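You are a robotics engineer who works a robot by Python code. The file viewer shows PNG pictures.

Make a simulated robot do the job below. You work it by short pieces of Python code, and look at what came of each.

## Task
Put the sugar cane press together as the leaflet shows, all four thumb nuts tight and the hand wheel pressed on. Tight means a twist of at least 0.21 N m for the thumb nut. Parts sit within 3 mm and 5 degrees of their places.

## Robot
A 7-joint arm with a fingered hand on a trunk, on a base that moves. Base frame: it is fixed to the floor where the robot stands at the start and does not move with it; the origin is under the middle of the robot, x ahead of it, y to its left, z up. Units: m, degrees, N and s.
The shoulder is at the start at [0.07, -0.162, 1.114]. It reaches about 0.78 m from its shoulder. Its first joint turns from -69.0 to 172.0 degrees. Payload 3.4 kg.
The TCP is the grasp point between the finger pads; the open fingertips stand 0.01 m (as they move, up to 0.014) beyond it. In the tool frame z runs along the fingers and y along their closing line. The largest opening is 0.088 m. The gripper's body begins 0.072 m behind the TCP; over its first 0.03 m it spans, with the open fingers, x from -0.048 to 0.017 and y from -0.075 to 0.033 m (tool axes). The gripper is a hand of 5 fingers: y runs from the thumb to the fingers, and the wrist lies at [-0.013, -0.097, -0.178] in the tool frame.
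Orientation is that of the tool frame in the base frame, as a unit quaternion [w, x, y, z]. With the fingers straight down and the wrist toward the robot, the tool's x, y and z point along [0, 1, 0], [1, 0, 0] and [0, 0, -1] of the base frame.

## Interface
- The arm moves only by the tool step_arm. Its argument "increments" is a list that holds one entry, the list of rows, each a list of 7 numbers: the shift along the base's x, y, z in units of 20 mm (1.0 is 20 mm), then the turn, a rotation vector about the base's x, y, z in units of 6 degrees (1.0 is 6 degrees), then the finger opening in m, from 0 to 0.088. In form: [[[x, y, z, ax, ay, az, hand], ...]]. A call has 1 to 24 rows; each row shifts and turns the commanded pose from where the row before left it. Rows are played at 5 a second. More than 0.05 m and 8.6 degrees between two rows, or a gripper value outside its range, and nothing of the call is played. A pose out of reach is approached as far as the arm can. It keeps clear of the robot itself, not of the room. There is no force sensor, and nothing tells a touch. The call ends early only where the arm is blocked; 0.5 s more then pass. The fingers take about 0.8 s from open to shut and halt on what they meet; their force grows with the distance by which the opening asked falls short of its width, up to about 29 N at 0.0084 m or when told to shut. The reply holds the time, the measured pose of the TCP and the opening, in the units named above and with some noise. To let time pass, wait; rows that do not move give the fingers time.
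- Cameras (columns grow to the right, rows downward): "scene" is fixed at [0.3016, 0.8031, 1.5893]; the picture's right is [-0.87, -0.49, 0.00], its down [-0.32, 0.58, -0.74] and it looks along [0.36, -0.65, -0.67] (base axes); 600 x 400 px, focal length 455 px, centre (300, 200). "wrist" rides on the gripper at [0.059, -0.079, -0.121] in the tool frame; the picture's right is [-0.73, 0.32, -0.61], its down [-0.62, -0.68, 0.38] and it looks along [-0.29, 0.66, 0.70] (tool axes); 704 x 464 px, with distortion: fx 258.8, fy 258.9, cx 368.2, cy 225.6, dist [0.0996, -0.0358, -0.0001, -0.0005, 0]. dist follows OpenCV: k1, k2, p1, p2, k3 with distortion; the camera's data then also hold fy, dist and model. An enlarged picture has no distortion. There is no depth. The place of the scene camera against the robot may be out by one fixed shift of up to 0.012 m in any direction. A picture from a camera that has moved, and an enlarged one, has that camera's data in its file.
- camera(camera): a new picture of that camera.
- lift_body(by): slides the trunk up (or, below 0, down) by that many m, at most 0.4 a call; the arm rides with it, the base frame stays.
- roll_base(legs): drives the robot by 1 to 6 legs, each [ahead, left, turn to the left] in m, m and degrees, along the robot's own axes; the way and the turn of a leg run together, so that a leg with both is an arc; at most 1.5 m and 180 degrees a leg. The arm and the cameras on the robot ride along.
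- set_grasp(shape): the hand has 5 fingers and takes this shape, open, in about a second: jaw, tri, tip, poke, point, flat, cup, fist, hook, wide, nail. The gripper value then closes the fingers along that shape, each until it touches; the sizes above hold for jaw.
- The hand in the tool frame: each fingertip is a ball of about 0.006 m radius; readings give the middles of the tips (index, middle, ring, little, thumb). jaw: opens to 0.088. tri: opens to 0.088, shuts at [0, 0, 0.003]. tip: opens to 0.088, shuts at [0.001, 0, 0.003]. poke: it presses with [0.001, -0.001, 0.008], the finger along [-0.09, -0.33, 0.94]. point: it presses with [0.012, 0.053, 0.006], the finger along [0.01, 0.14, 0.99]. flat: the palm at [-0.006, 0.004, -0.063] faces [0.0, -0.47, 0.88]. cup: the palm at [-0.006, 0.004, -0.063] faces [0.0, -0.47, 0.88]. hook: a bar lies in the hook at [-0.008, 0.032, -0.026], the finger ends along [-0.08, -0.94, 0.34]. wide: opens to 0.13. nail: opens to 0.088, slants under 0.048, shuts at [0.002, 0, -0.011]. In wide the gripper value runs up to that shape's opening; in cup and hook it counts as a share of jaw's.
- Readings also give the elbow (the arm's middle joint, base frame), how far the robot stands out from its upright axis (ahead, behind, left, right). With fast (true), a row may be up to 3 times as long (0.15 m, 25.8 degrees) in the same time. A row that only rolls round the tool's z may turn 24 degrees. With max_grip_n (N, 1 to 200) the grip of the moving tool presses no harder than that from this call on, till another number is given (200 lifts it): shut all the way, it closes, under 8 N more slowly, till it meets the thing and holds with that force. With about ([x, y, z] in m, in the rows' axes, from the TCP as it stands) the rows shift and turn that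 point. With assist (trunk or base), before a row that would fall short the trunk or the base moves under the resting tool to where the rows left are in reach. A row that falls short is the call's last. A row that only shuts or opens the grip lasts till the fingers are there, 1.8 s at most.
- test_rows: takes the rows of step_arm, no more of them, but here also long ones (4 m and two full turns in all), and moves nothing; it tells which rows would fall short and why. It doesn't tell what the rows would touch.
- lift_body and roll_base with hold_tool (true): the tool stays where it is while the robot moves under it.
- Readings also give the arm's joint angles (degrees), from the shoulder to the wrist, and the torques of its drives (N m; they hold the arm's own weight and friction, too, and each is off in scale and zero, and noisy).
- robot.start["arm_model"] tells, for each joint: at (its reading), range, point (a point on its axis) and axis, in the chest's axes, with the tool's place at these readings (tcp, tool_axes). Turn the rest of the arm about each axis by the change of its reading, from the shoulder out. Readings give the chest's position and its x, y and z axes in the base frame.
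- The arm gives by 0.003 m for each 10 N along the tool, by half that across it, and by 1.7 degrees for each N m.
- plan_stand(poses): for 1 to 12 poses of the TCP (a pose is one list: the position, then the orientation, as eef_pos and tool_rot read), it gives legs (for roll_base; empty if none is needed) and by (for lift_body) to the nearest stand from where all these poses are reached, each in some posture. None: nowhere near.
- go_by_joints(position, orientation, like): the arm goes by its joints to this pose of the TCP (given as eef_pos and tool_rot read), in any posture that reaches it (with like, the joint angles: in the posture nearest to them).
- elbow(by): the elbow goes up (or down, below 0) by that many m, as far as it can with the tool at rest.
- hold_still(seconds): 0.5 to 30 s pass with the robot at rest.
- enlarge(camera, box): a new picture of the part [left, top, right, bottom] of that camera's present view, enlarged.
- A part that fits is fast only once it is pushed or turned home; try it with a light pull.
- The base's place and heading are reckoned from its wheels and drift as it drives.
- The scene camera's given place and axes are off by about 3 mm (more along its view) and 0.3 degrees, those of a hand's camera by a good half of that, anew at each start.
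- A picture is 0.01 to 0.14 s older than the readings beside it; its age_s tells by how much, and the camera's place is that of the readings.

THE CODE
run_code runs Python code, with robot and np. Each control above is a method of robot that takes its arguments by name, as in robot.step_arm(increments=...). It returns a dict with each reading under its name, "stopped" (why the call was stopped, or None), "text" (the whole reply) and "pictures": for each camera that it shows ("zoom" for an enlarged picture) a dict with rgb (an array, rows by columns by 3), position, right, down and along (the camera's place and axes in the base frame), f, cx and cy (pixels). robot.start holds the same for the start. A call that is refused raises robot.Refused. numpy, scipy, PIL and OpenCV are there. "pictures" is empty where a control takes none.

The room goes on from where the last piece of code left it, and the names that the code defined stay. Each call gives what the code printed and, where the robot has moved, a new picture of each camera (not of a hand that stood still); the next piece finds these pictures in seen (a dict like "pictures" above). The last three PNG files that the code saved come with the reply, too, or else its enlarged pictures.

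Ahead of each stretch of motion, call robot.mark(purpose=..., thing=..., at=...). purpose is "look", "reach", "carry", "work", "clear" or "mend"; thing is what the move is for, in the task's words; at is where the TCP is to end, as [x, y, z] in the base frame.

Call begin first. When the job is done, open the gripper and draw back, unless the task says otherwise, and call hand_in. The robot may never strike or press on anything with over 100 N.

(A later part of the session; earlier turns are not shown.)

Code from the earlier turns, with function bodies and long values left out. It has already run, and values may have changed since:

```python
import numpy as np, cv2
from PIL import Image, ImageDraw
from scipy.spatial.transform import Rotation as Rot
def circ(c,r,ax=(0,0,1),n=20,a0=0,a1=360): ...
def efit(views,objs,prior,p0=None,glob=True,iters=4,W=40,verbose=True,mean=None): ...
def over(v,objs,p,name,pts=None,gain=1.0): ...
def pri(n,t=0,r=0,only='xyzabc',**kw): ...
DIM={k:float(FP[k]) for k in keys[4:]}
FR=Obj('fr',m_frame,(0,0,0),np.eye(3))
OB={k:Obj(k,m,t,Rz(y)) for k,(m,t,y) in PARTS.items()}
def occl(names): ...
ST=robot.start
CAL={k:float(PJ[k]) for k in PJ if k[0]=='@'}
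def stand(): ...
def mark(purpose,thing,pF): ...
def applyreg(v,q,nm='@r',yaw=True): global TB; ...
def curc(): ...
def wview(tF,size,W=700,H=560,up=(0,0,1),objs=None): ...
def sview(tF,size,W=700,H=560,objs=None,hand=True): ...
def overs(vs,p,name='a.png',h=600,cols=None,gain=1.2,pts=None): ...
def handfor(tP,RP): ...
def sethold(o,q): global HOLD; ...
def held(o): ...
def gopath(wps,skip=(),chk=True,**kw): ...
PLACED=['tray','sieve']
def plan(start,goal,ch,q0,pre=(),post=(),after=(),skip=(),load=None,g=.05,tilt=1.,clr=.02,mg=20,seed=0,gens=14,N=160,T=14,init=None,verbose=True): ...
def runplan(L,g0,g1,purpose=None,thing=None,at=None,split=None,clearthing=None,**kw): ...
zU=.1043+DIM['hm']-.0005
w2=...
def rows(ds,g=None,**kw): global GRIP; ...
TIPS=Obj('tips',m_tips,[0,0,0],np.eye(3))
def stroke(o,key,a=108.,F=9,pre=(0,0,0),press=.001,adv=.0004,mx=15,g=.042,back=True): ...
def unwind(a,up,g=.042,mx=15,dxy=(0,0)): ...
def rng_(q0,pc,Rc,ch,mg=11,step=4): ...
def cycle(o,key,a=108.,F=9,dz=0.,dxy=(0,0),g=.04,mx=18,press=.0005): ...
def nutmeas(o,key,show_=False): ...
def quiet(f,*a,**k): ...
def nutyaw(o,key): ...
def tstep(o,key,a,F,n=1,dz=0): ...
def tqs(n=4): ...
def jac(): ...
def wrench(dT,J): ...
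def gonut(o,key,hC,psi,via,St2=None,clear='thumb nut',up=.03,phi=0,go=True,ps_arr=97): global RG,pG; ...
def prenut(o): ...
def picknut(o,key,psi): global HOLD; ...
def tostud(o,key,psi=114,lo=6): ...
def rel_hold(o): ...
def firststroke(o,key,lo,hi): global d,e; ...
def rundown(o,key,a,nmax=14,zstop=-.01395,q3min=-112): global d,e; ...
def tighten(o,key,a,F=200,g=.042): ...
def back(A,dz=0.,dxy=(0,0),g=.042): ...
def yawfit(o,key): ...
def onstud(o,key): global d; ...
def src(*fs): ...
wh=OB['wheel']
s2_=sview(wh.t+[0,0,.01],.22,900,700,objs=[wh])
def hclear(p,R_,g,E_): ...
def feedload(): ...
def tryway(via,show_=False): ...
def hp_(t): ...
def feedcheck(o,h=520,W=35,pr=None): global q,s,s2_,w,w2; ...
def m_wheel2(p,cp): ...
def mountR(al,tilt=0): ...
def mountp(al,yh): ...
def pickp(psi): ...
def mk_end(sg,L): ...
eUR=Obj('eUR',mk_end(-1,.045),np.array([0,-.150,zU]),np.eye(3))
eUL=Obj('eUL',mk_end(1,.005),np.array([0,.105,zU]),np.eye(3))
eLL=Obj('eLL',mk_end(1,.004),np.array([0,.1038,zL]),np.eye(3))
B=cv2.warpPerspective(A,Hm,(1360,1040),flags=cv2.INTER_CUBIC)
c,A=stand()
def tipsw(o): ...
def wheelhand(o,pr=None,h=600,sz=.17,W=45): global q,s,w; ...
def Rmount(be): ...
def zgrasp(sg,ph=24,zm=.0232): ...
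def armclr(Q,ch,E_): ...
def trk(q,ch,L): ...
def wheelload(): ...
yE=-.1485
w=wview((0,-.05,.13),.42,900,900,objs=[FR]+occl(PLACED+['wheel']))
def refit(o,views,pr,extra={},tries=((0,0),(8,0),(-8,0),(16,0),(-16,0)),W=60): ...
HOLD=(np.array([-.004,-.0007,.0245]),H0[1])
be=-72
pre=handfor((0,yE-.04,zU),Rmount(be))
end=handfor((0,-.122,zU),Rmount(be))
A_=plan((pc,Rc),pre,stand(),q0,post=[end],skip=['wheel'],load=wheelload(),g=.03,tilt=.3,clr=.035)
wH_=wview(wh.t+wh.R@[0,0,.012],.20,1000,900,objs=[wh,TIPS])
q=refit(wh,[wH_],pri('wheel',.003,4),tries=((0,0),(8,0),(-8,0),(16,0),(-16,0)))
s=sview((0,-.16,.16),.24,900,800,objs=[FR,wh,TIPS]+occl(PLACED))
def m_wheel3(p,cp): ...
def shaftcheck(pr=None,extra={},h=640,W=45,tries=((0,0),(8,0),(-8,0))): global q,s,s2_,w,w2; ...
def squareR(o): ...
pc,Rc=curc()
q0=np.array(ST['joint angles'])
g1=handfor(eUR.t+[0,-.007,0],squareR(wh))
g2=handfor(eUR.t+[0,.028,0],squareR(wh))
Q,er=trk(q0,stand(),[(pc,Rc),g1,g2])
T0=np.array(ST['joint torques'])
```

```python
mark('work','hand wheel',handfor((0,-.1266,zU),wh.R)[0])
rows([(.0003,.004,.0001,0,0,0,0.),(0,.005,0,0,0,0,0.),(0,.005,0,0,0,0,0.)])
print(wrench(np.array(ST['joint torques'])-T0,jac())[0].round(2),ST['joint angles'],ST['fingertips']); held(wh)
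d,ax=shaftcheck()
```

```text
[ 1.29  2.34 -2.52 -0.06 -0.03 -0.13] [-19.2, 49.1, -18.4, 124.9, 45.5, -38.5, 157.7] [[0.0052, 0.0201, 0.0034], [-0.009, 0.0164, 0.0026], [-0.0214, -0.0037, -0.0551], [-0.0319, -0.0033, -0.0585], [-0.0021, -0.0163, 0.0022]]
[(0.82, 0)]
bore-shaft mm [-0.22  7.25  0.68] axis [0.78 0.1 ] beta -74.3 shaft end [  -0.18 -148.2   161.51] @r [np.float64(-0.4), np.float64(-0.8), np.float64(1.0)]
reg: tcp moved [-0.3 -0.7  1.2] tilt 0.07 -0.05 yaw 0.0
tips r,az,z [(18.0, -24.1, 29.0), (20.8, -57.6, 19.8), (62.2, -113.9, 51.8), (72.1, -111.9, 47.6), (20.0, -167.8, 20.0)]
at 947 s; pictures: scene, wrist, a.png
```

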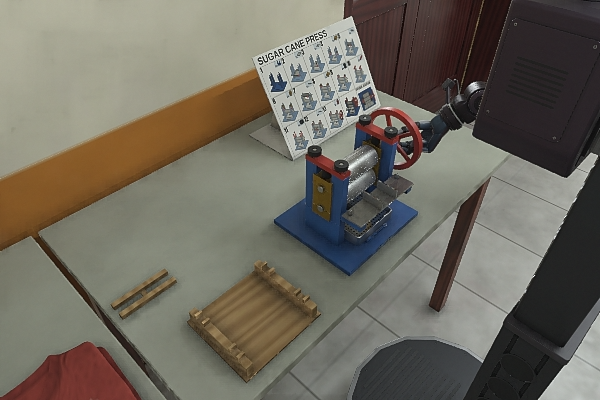

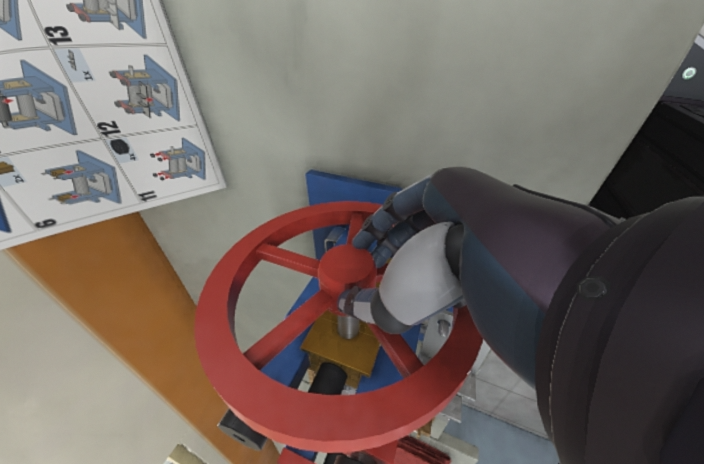

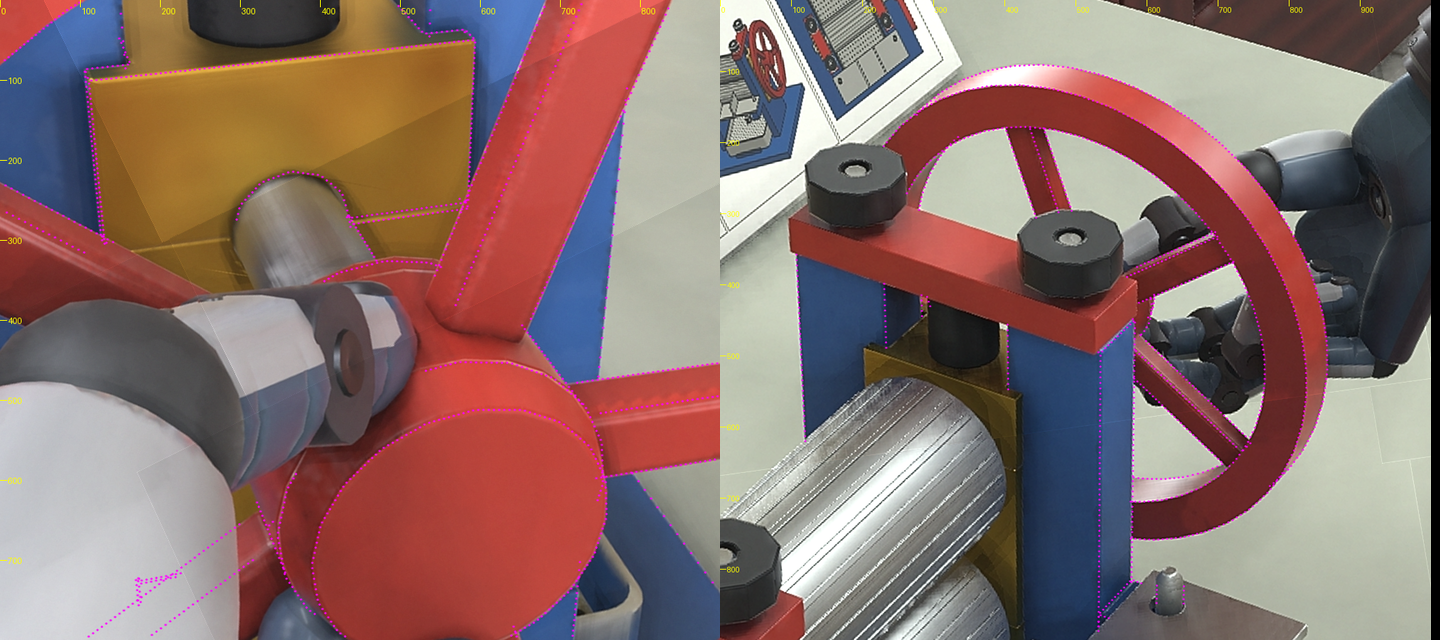

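```python
def leftends(show_=False):
    bl=[OB[k] for k in('topB','midB','lowB')]
    v=sview((0,.095,.135),.11,900,900,objs=[FR,eUL,eLL]+bl+occl(['capL','nut3','feed'])); v['cg']=v['cg']+[('@q',np.eye(3))]
    q_=efit([v],None,{**pri('@q',.0007,0),**pri('eUL',.0001,0,y=.003),**pri('eLL',.0001,0,y=.003),**pri('midB',.0003,0),**pri('topB',.0003,0)},p0=CAL,W=40,verbose=False)
    a,b=eUL.pose(q_)[0][1],eLL.pose(q_)[0][1]; print('left ends: upper %.2f lower %.2f'%(a*1000,b*1000),'@q',[round(q_['@q_'+k]*1000,2) for k in'xyz'])
    if show_: over(v,None,q_,'b.png',gain=1.4)
    return a,b
L0=leftends(); T1=np.array(ST['joint torques'])
rows([(0,.004,-.0003,0,0,0,0.),(0,.004,0,0,0,0,0.)])
print(wrench(np.array(ST['joint torques'])-T1,jac())[0].round(2),ST['joint angles'],ST['fingertips']); held(wh)
d,ax=shaftcheck(); leftends(True)
```

```text
left ends: upper 104.98 lower 103.22 @q [np.float64(0.47), np.float64(-0.21), np.float64(-0.15)]
[ 0.1   1.16 -1.71  0.02 -0.01  0.  ] [-19.9, 44.9, -16.3, 125.2, 45.1, -41.8, 155.0] [[0.0052, 0.0201, 0.0034], [-0.009, 0.0164, 0.0026], [-0.0214, -0.0037, -0.0551], [-0.0319, -0.0033, -0.0585], [-0.0021, -0.0163, 0.0022]]
[(0.81, 0)]
bore-shaft mm [-0.16 15.92  0.51] axis [ 0.   -0.02] beta -74.4 shaft end [  -0.16 -148.2   161.52] @r [np.float64(1.0), np.float64(0.1), np.float64(0.5)]
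reg: tcp moved [1.  0.2 0.6] tilt 0.04 -0.03 yaw 0.03
tips r,az,z [(18.0, -24.0, 29.1), (20.9, -57.6, 20.1), (61.9, -113.9, 52.6), (71.8, -111.8, 48.5), (20.0, -167.4, 20.1)]
left ends: upper 105.00 lower 103.22 @q [np.float64(0.48), np.float64(-0.23), np.float64(-0.15)]
at 947 s; pictures: scene, wrist, a.png, b.png
```

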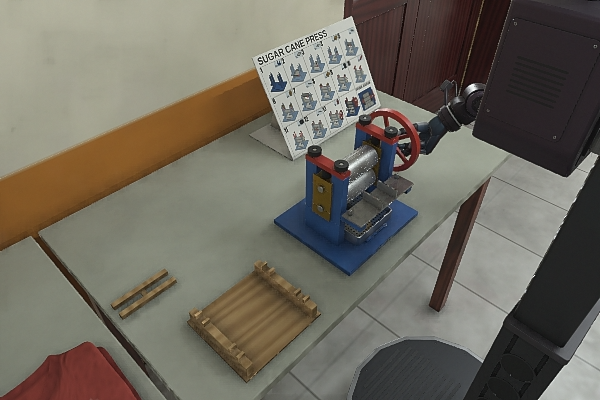

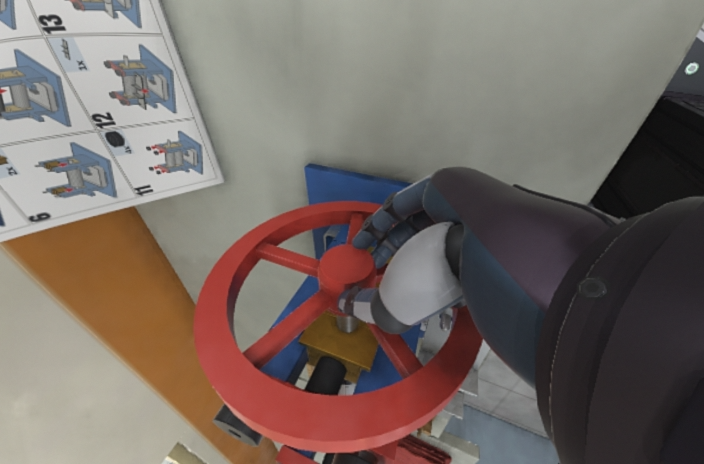

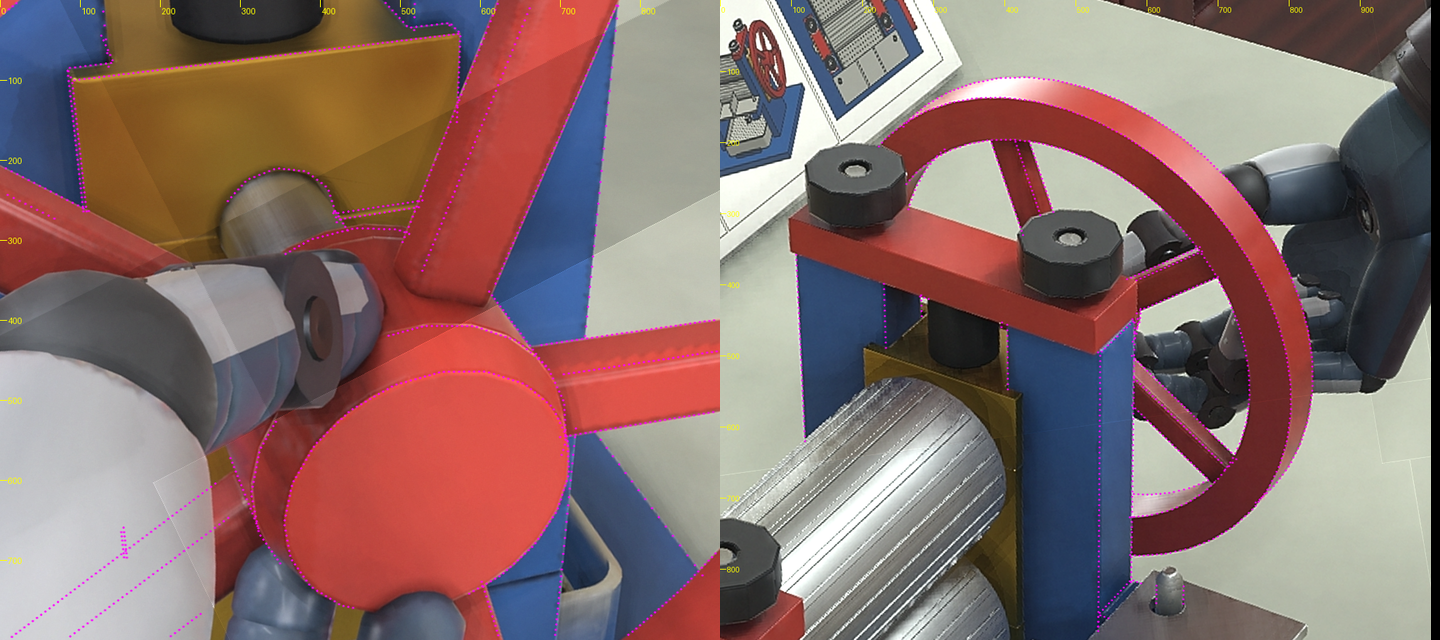

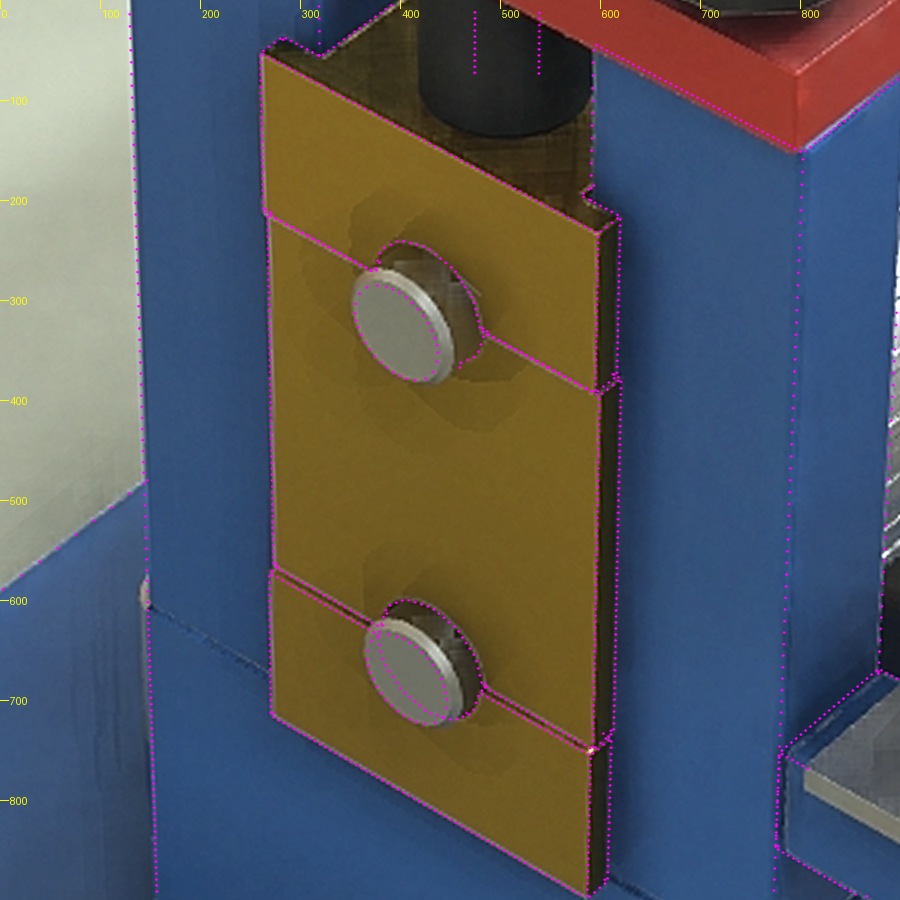

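```python
T2=np.array(ST['joint torques'])
def push(dy,n=2,dx=0.,dz=0.,show_=True):
    global d,ax
    rows([(dx/n,dy/n,dz/n,0,0,0,0.)]*n)
    print('F',wrench(np.array(ST['joint torques'])-T2,jac())[0].round(2),ST['joint angles'],np.array(ST['fingertips'])[[0,1,4]].tolist()); 
    t0,R0=wh.t.copy(),wh.R.copy(); held(wh); wh.t=np.array([t0[0],(wh.t[1]+t0[1])/2,t0[2]]); wh.R=R0
    d,ax=shaftcheck(h=500); a,b=leftends(show_); eUL.t[1]=a; print('wheel face y %.2f  wheel+left end %.2f'%(wh.t[1]*1000,(a-wh.t[1])*1000))
push(.006,dz=-.0003)
```

```text
F [ 1.51  4.   -3.39 -0.09  0.03 -0.12] [-20.6, 41.0, -13.9, 125.7, 45.1, -45.2, 152.1] [[0.0052, 0.0201, 0.0034], [-0.009, 0.0164, 0.0026], [-0.0035, -0.0186, 0.0016]]
[(0.8, 0), (0.8, 8), (0.65, -8)]
bore-shaft mm [-0.26 20.65  0.79] axis [-0.23 -0.13] beta -74.0 shaft end [  -0.2 -148.2  161.5] @r [np.float64(-1.1), np.float64(0.5), np.float64(-2.4)]
reg: tcp moved [-1.   0.7 -2.1] tilt 0.15 0.1 yaw -0.14
tips r,az,z [(18.2, -24.6, 29.4), (21.2, -57.7, 20.3), (61.9, -113.9, 52.9), (71.9, -111.9, 48.8), (22.4, -166.3, 19.5)]
left ends: upper 105.07 lower 103.23 @q [np.float64(0.5), np.float64(-0.24), np.float64(-0.17)]
wheel face y -127.55  wheel+left end 232.62
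at 948 s; pictures: scene, wrist, a.png, b.png
```

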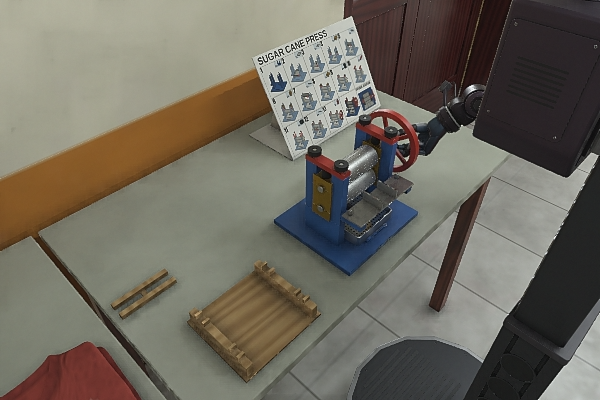

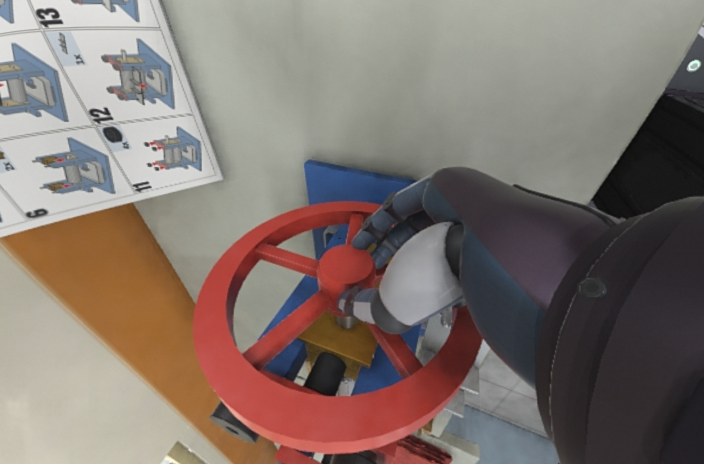

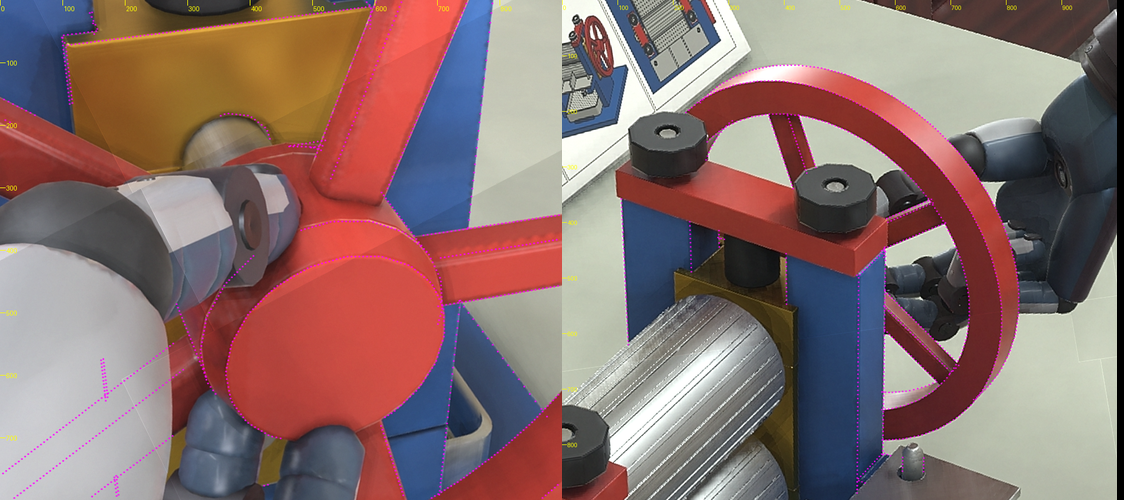

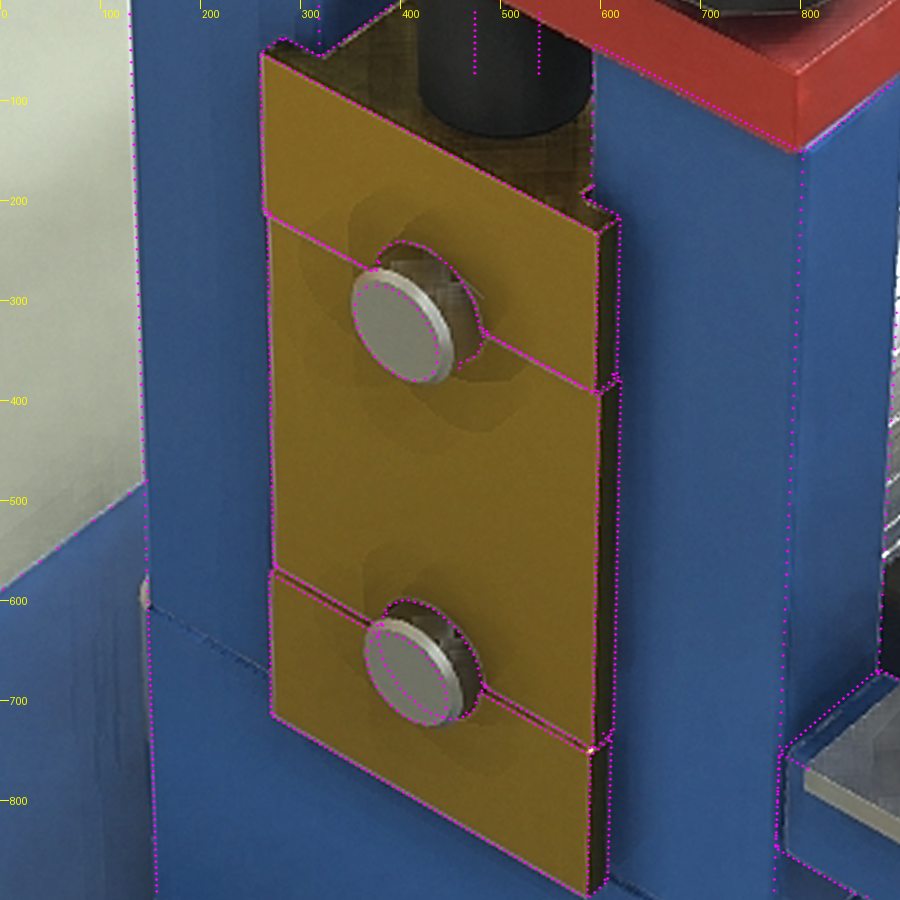

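```python
push(.005,dz=.0005)
```

```text
F [-0.31  5.88 -2.15 -0.11 -0.03 -0.3 ] [-20.5, 40.2, -14.2, 126.0, 44.0, -45.9, 152.5] [[0.0052, 0.0201, 0.0034], [-0.009, 0.0164, 0.0026], [-0.0017, -0.0181, 0.0012]]
[(0.8, 0), (0.8, -8), (0.65, 8)]
bore-shaft mm [ 0.09 24.62  0.77] axis [-0.04  0.01] beta -74.2 shaft end [  -0.2 -148.2  161.5] @r [np.float64(0.2), np.float64(-0.5), np.float64(1.3)]
reg: tcp moved [-0.2 -0.2  1.4] tilt 0.08 0.04 yaw 0.15
tips r,az,z [(18.3, -24.8, 29.1), (21.3, -57.7, 20.1), (62.1, -113.7, 52.5), (72.1, -111.7, 48.3), (21.7, -168.1, 20.8)]
left ends: upper 109.05 lower 103.25 @q [np.float64(0.47), np.float64(-0.24), np.float64(-0.17)]
wheel face y -123.58  wheel+left end 232.63
at 949 s; pictures: scene, wrist, a.png, b.png
```

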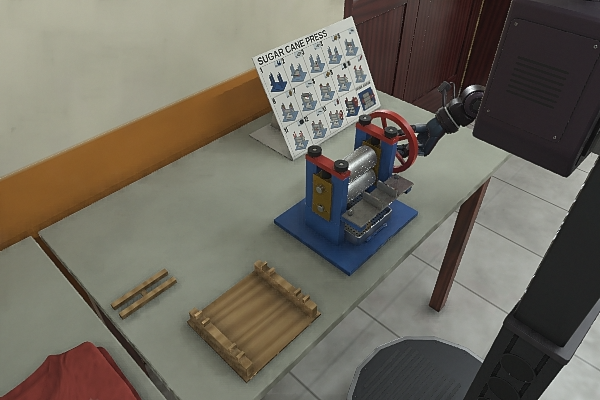

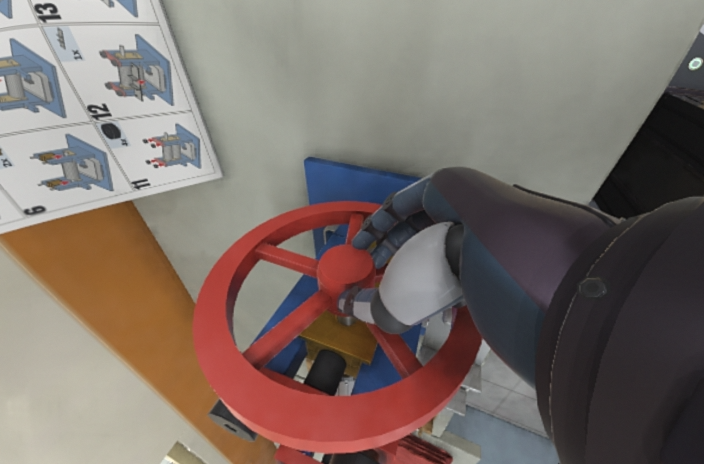

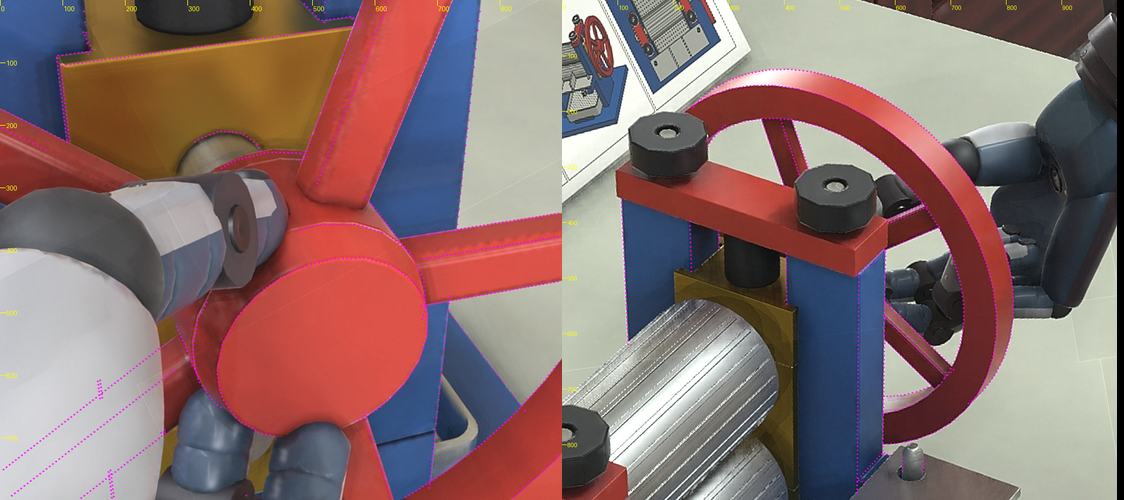

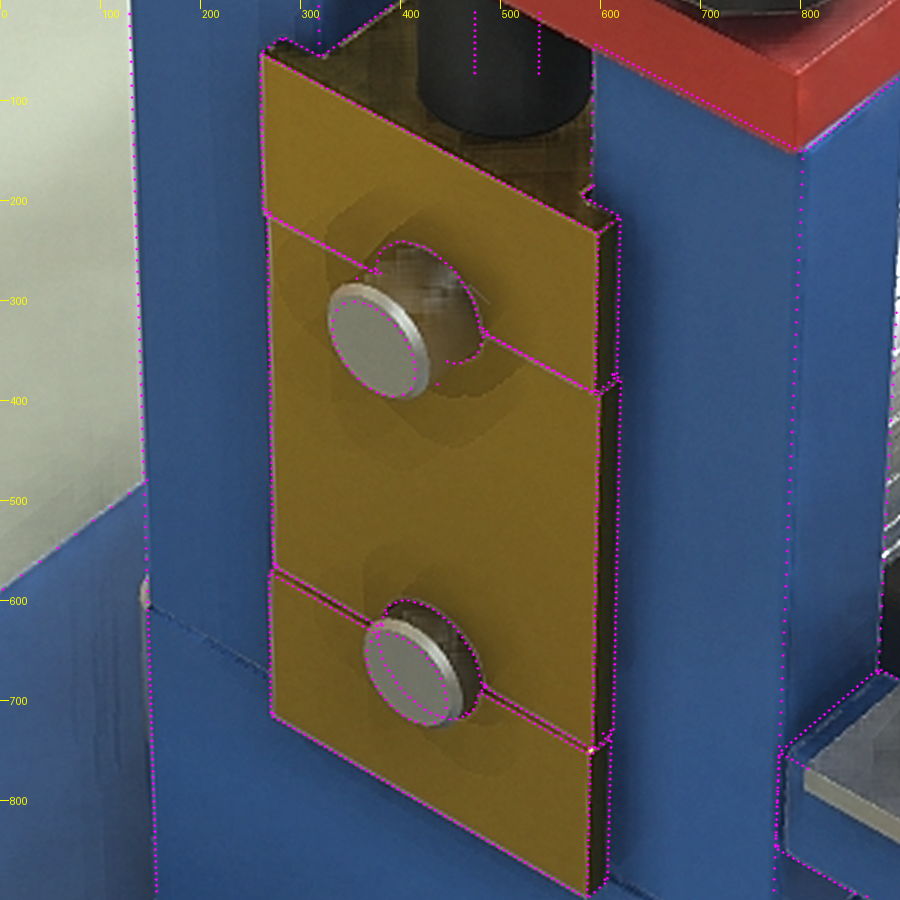

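```python
eUR.t[1]+=.004
push(.005,dx=.0005)
```

```text
F [ 1.03 10.41 -3.06 -0.13  0.   -0.38] [-20.2, 39.5, -14.4, 126.2, 43.1, -46.5, 152.8] [[0.0052, 0.0201, 0.0034], [-0.009, 0.0164, 0.0026], [-0.0017, -0.0181, 0.0012]]
[(0.8, 0), (0.8, -8), (0.66, 8)]
bore-shaft mm [ 0.41 21.94  0.78] axis [0.03 0.  ] beta -74.2 shaft end [  -0.2 -144.2  161.5] @r [np.float64(-0.9), np.float64(0.0), np.float64(-0.6)]
reg: tcp moved [-0.9  0.1 -0.5] tilt 0.06 0.05 yaw -0.06
tips r,az,z [(18.4, -25.0, 29.0), (21.4, -57.6, 19.8), (62.3, -113.6, 52.2), (72.2, -111.6, 48.0), (21.7, -167.8, 20.6)]
left ends: upper 110.22 lower 103.19 @q [np.float64(0.44), np.float64(-0.25), np.float64(-0.1)]
wheel face y -122.26  wheel+left end 232.48
at 950 s; pictures: scene, wrist, a.png, b.png
```

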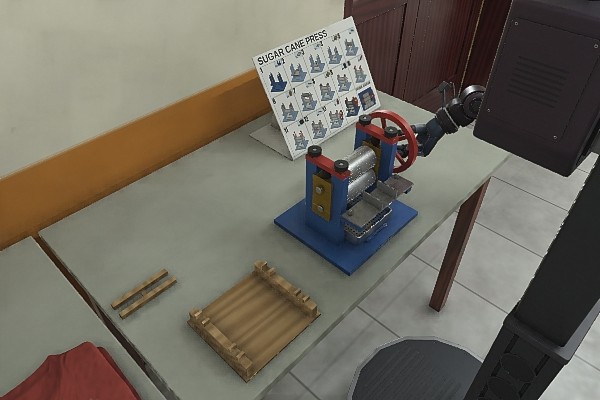

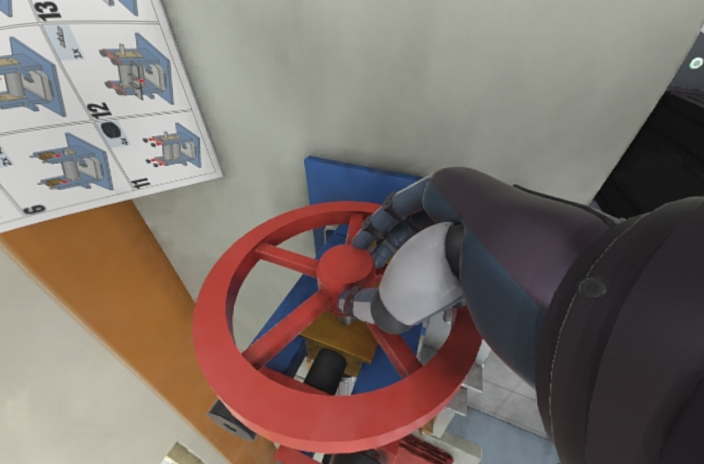

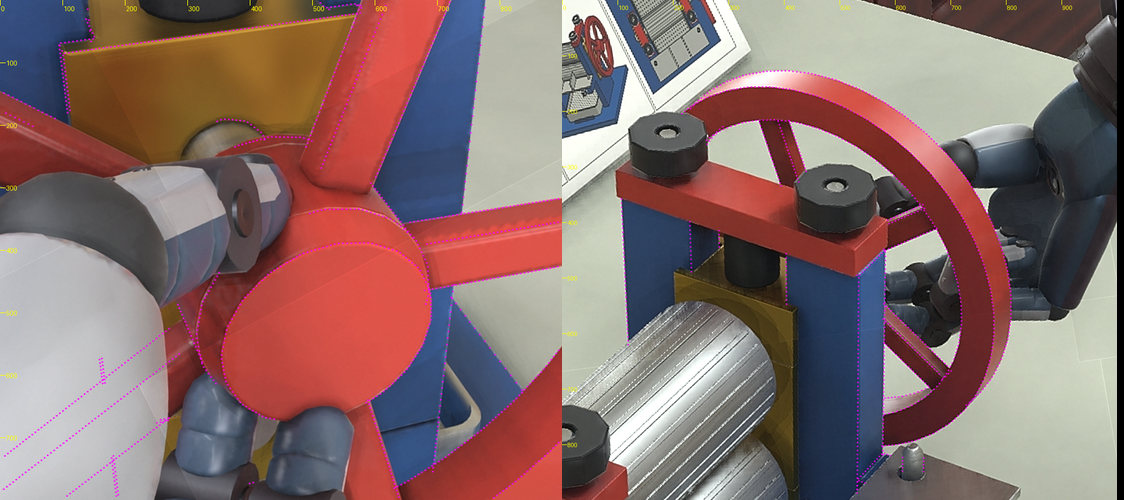

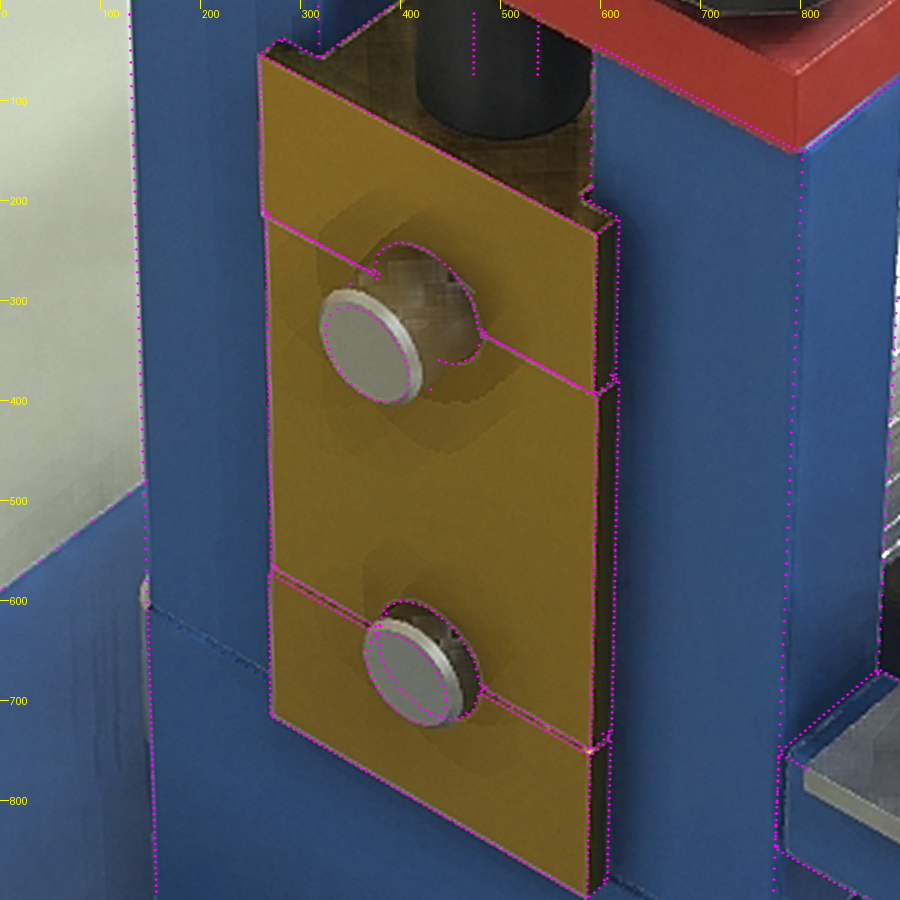

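```python
eUR.t[1]+=.0012
push(.007,n=3,dx=-.0003,dz=.0005)
```

```text
F [-0.13 18.76 -1.76 -0.14 -0.07 -0.38] [-20.3, 38.3, -14.7, 126.8, 41.3, -47.3, 153.4] [[0.0084, 0.0199, 0.002], [-0.009, 0.0164, 0.0026], [-0.0006, -0.0173, 0.0017]]
[(0.81, 0)]
bore-shaft mm [ 0.41 21.49  0.86] axis [-0.06 -0.02] beta -75.0 shaft end [  -0.2 -143.   161.5] @r [np.float64(1.2), np.float64(0.6), np.float64(-0.6)]
reg: tcp moved [ 1.2  0.6 -0.5] tilt 0.03 -0.02 yaw 0.01
tips r,az,z [(17.3, -22.3, 29.7), (21.7, -58.7, 17.5), (63.1, -112.8, 49.7), (73.1, -110.8, 45.6), (21.1, -167.2, 18.7)]
left ends: upper 111.07 lower 103.09 @q [np.float64(0.46), np.float64(-0.36), np.float64(-0.12)]
wheel face y -121.51  wheel+left end 232.58
at 950 s; pictures: scene, wrist, a.png, b.png
```

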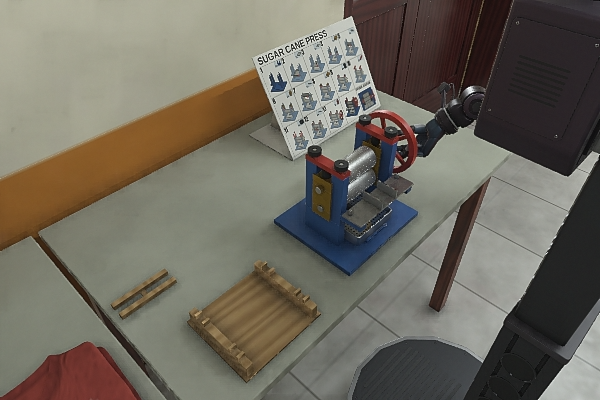

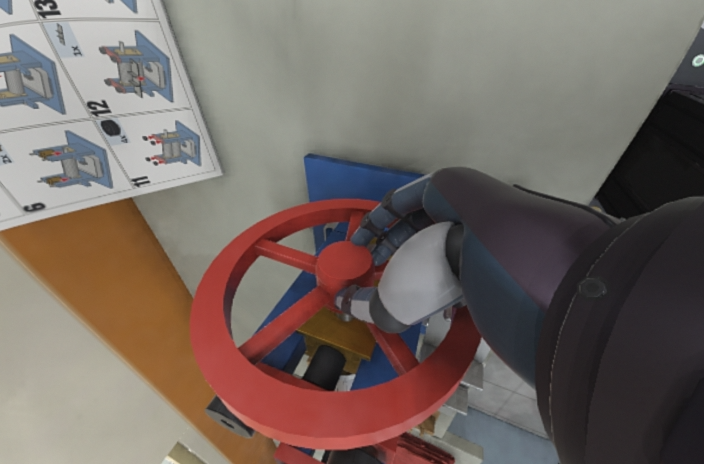

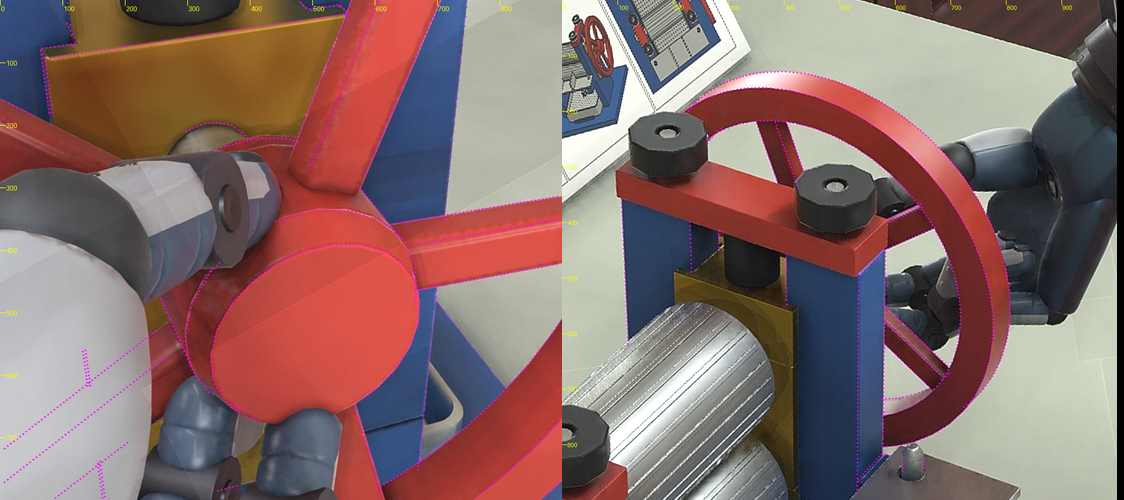

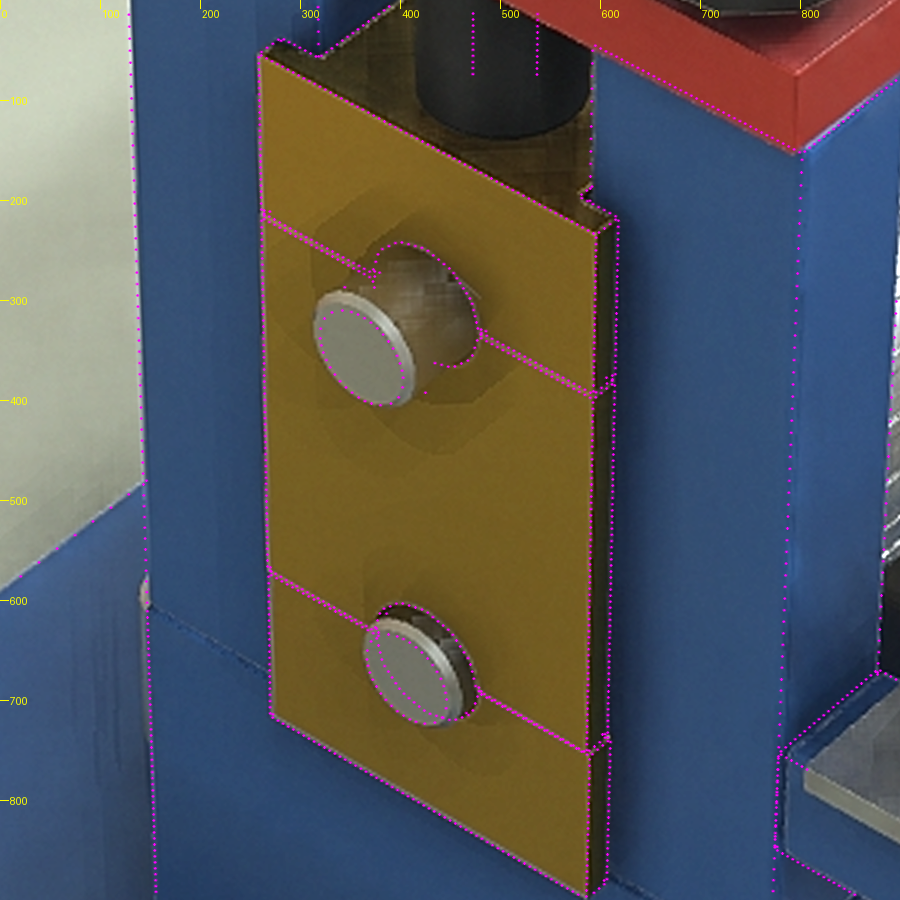

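```python
A=np.array(Image.open('/workdir/runs/start0/a.png').convert('RGB')) if False else A
print(type(A),getattr(A,'shape',None),B.shape)
G_=B.astype(float).mean(2); 
def prof(r0,r1): return G_[r0:r1].mean(0)
def minima(p,lo,hi):
    from scipy.ndimage import gaussian_filter1d as gf
    p=gf(p,1.2); d2=np.gradient(np.gradient(p)); out=[]
    for i in range(int(640+lo*4),int(640+hi*4)):
        if d2[i]>d2[i-1] and d2[i]>=d2[i+1] and d2[i]>.5:
            off=.5*(d2[i-1]-d2[i+1])/(d2[i-1]-2*d2[i]+d2[i+1]); out.append((round((i+off-640)/4,2),round(float(d2[i]),1)))
    return out
print('axis L',minima(prof(505,535),-140,-55)); print('axis R',minima(prof(505,535),55,165))
print('plate',minima(prof(100,160),-140,-125),minima(prof(100,160),125,140))
print('rim',minima(prof(260,330),125,155)); print('feed',minima(prof(880,930),-105,-90),minima(prof(880,930),90,105))
im=Image.fromarray(np.hstack([B[400:640,160:460],B[400:640,860:1300]])).resize((1850,600),Image.LANCZOS); im.save('a.png')
```

```text
<class 'numpy.ndarray'> (3, 3) (1040, 1360, 3)
axis L [(np.float64(-134.63), 3.4), (np.float64(-105.47), 2.2), (np.float64(-100.08), 2.5), (np.float64(-96.42), 1.7), (np.float64(-73.09), 0.8), (np.float64(-70.49), 1.8), (np.float64(-65.69), 1.8), (np.float64(-63.06), 1.6), (np.float64(-59.55), 0.7), (np.float64(-58.43), 0.6)]
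axis R [(np.float64(62.12), 1.1), (np.float64(63.27), 1.8), (np.float64(69.25), 2.5), (np.float64(72.48), 1.2), (np.float64(95.34), 0.6), (np.float64(98.16), 2.1), (np.float64(126.86), 2.6), (np.float64(132.74), 1.1), (np.float64(146.8), 1.3), (np.float64(154.51), 3.1), (np.float64(164.8), 0.6)]
plate [(np.float64(-138.36), 0.6), (np.float64(-133.95), 3.5)] [(np.float64(133.12), 3.3), (np.float64(137.84), 0.7)]
rim [(np.float64(133.13), 0.9), (np.float64(146.42), 2.9), (np.float64(150.8), 0.7)]
feed [(np.float64(-98.49), 2.3)] [(np.float64(96.45), 2.2)]
at 950 s; pictures: a.png
```

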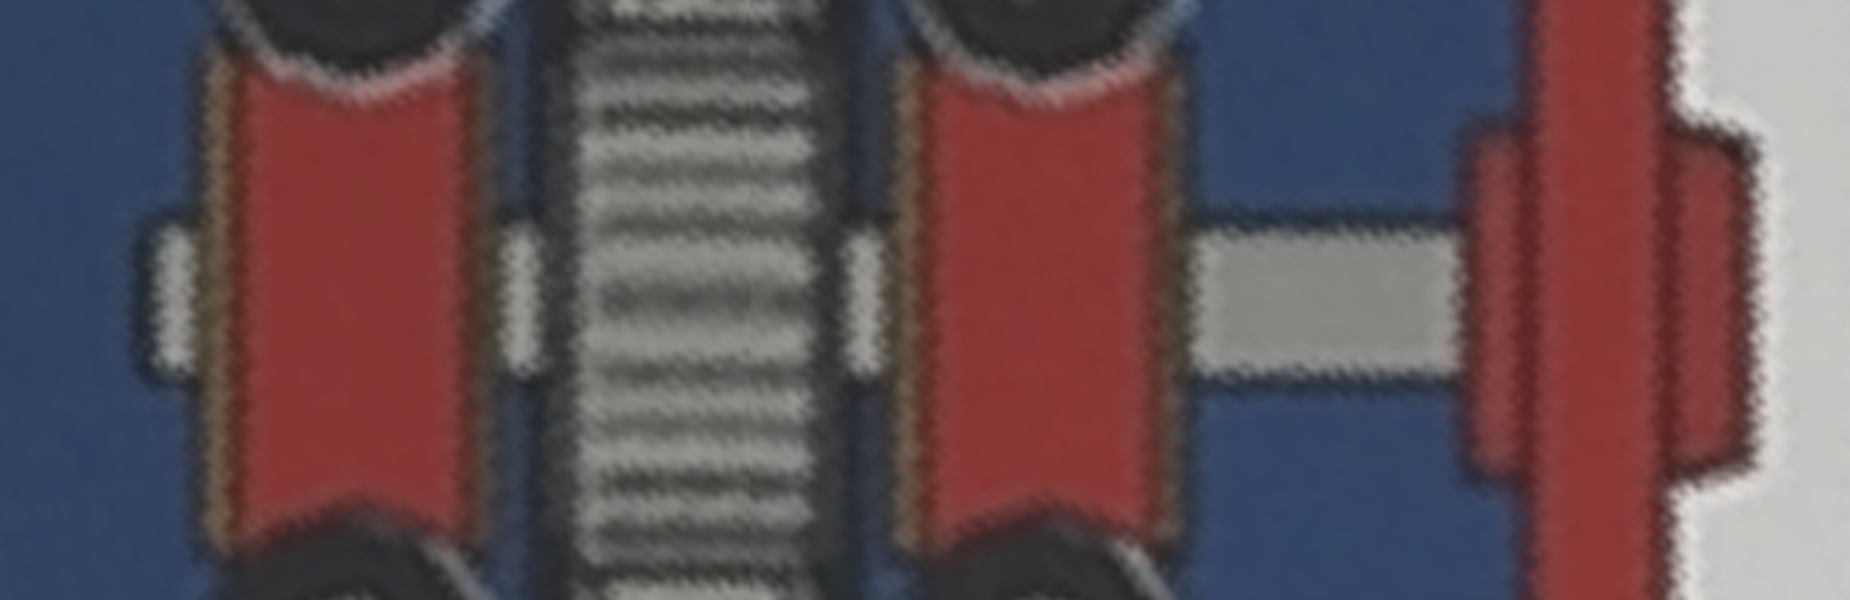

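```python
push(-.016,n=4,dz=-.0003)
```

```text
F [-1.75 -1.39 -1.83 -0.07  0.01 -0.3 ] [-20.7, 40.3, -13.8, 126.0, 44.5, -45.7, 152.1] [[0.0079, 0.0172, 0.0018], [-0.01, 0.0166, 0.0034], [-0.004, -0.0173, 0.0022]]
[(0.8, 0), (0.8, 8), (0.64, -8)]
bore-shaft mm [-0.27 21.52  0.85] axis [-0.08  0.02] beta -71.4 shaft end [  -0.2 -143.   161.5] @r [np.float64(-0.4), np.float64(-0.7), np.float64(0.5)]
reg: tcp moved [-0.3 -0.6  0.7] tilt 0.1 0.03 yaw -0.08
tips r,az,z [(14.6, -23.7, 33.6), (21.2, -59.4, 20.8), (61.5, -116.8, 54.5), (71.4, -114.7, 50.4), (21.1, -168.5, 20.6)]
left ends: upper 110.94 lower 103.07 @q [np.float64(0.41), np.float64(-0.28), np.float64(-0.01)]
wheel face y -121.48  wheel+left end 232.42
at 952 s; pictures: scene, wrist, a.png, b.png
```

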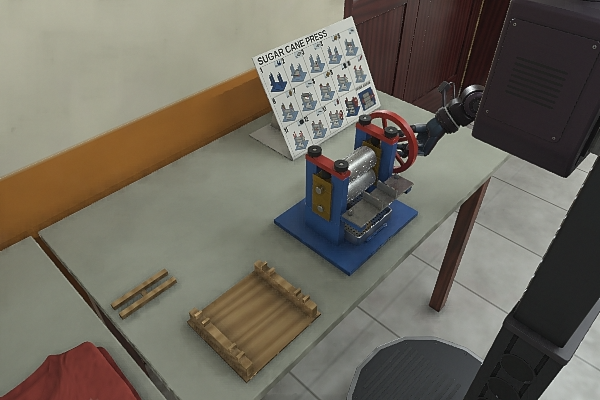

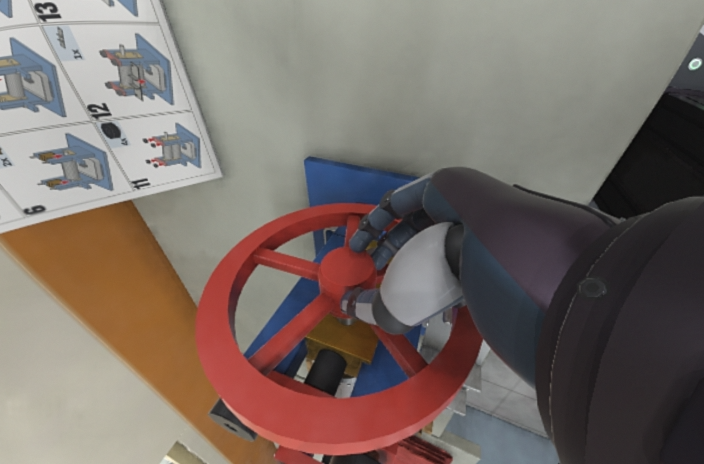

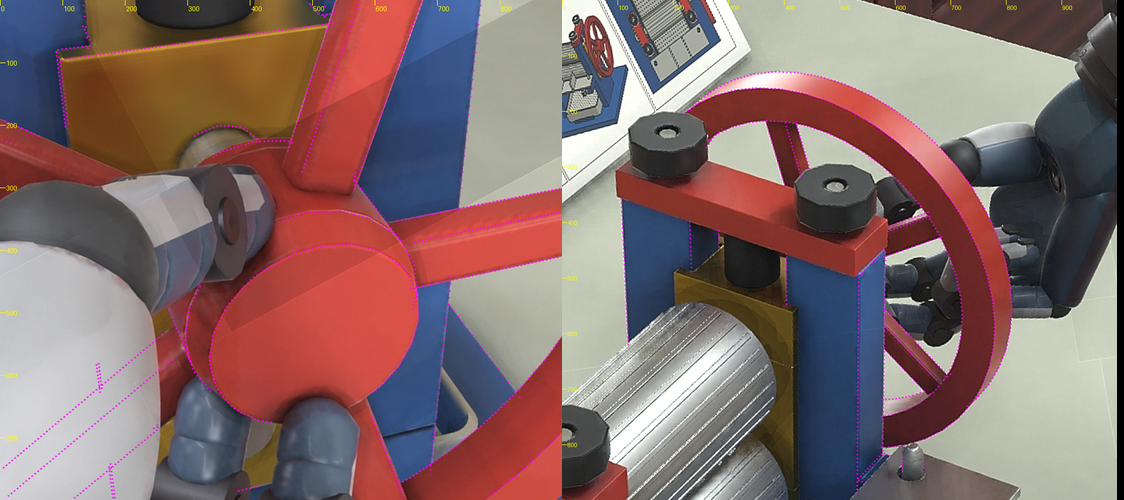

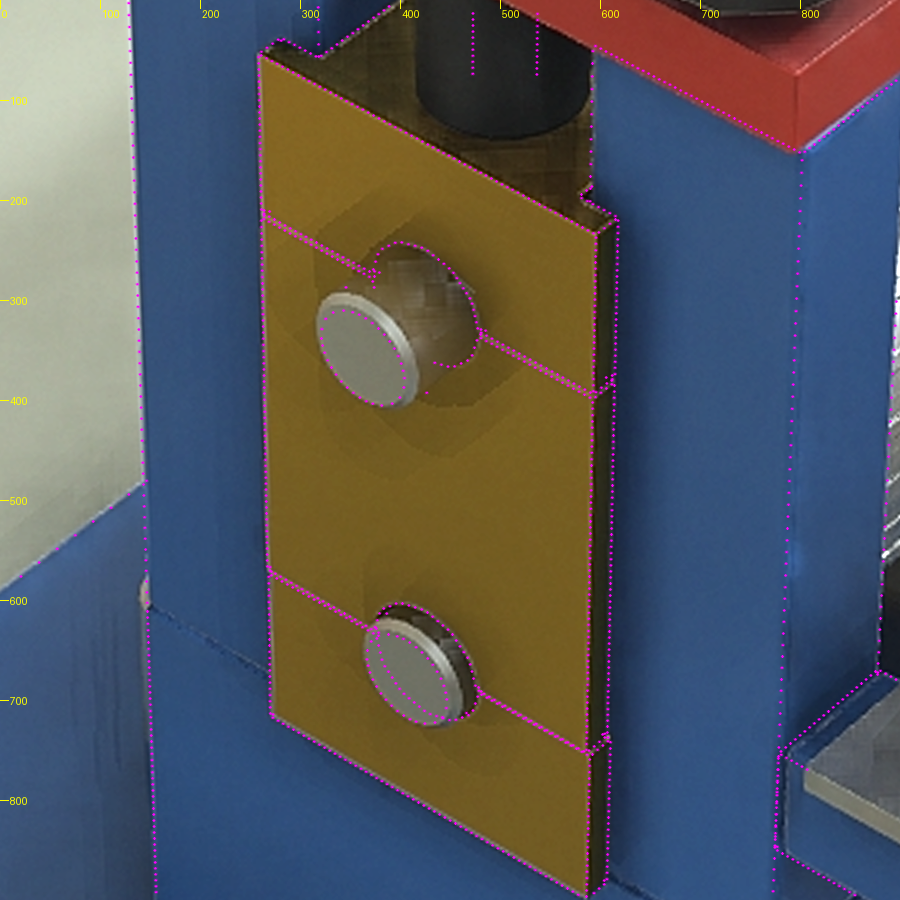

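```python
push(-.005,n=2,dx=.0004)
```

```text
F [-1.05 -3.09 -1.4  -0.07  0.03 -0.33] [-20.9, 41.3, -13.3, 125.7, 45.7, -45.2, 151.6] [[0.0079, 0.0165, 0.002], [-0.01, 0.0166, 0.0034], [-0.004, -0.0173, 0.0022]]
[(0.82, 0)]
bore-shaft mm [-0.52 16.08  0.85] axis [-0.08  0.02] beta -71.2 shaft end [  -0.22 -143.    161.49] @r [np.float64(-0.0), np.float64(-0.3), np.float64(-0.3)]
reg: tcp moved [-0.1  0.   0. ] tilt 0.15 -0.0 yaw 0.03
tips r,az,z [(13.8, -23.9, 33.9), (21.1, -60.0, 21.4), (61.6, -117.3, 55.1), (71.5, -115.2, 50.9), (21.2, -169.0, 21.1)]
left ends: upper 111.16 lower 103.07 @q [np.float64(0.34), np.float64(-0.18), np.float64(0.11)]
wheel face y -126.92  wheel+left end 238.09
at 952 s; pictures: scene, wrist, a.png, b.png
```

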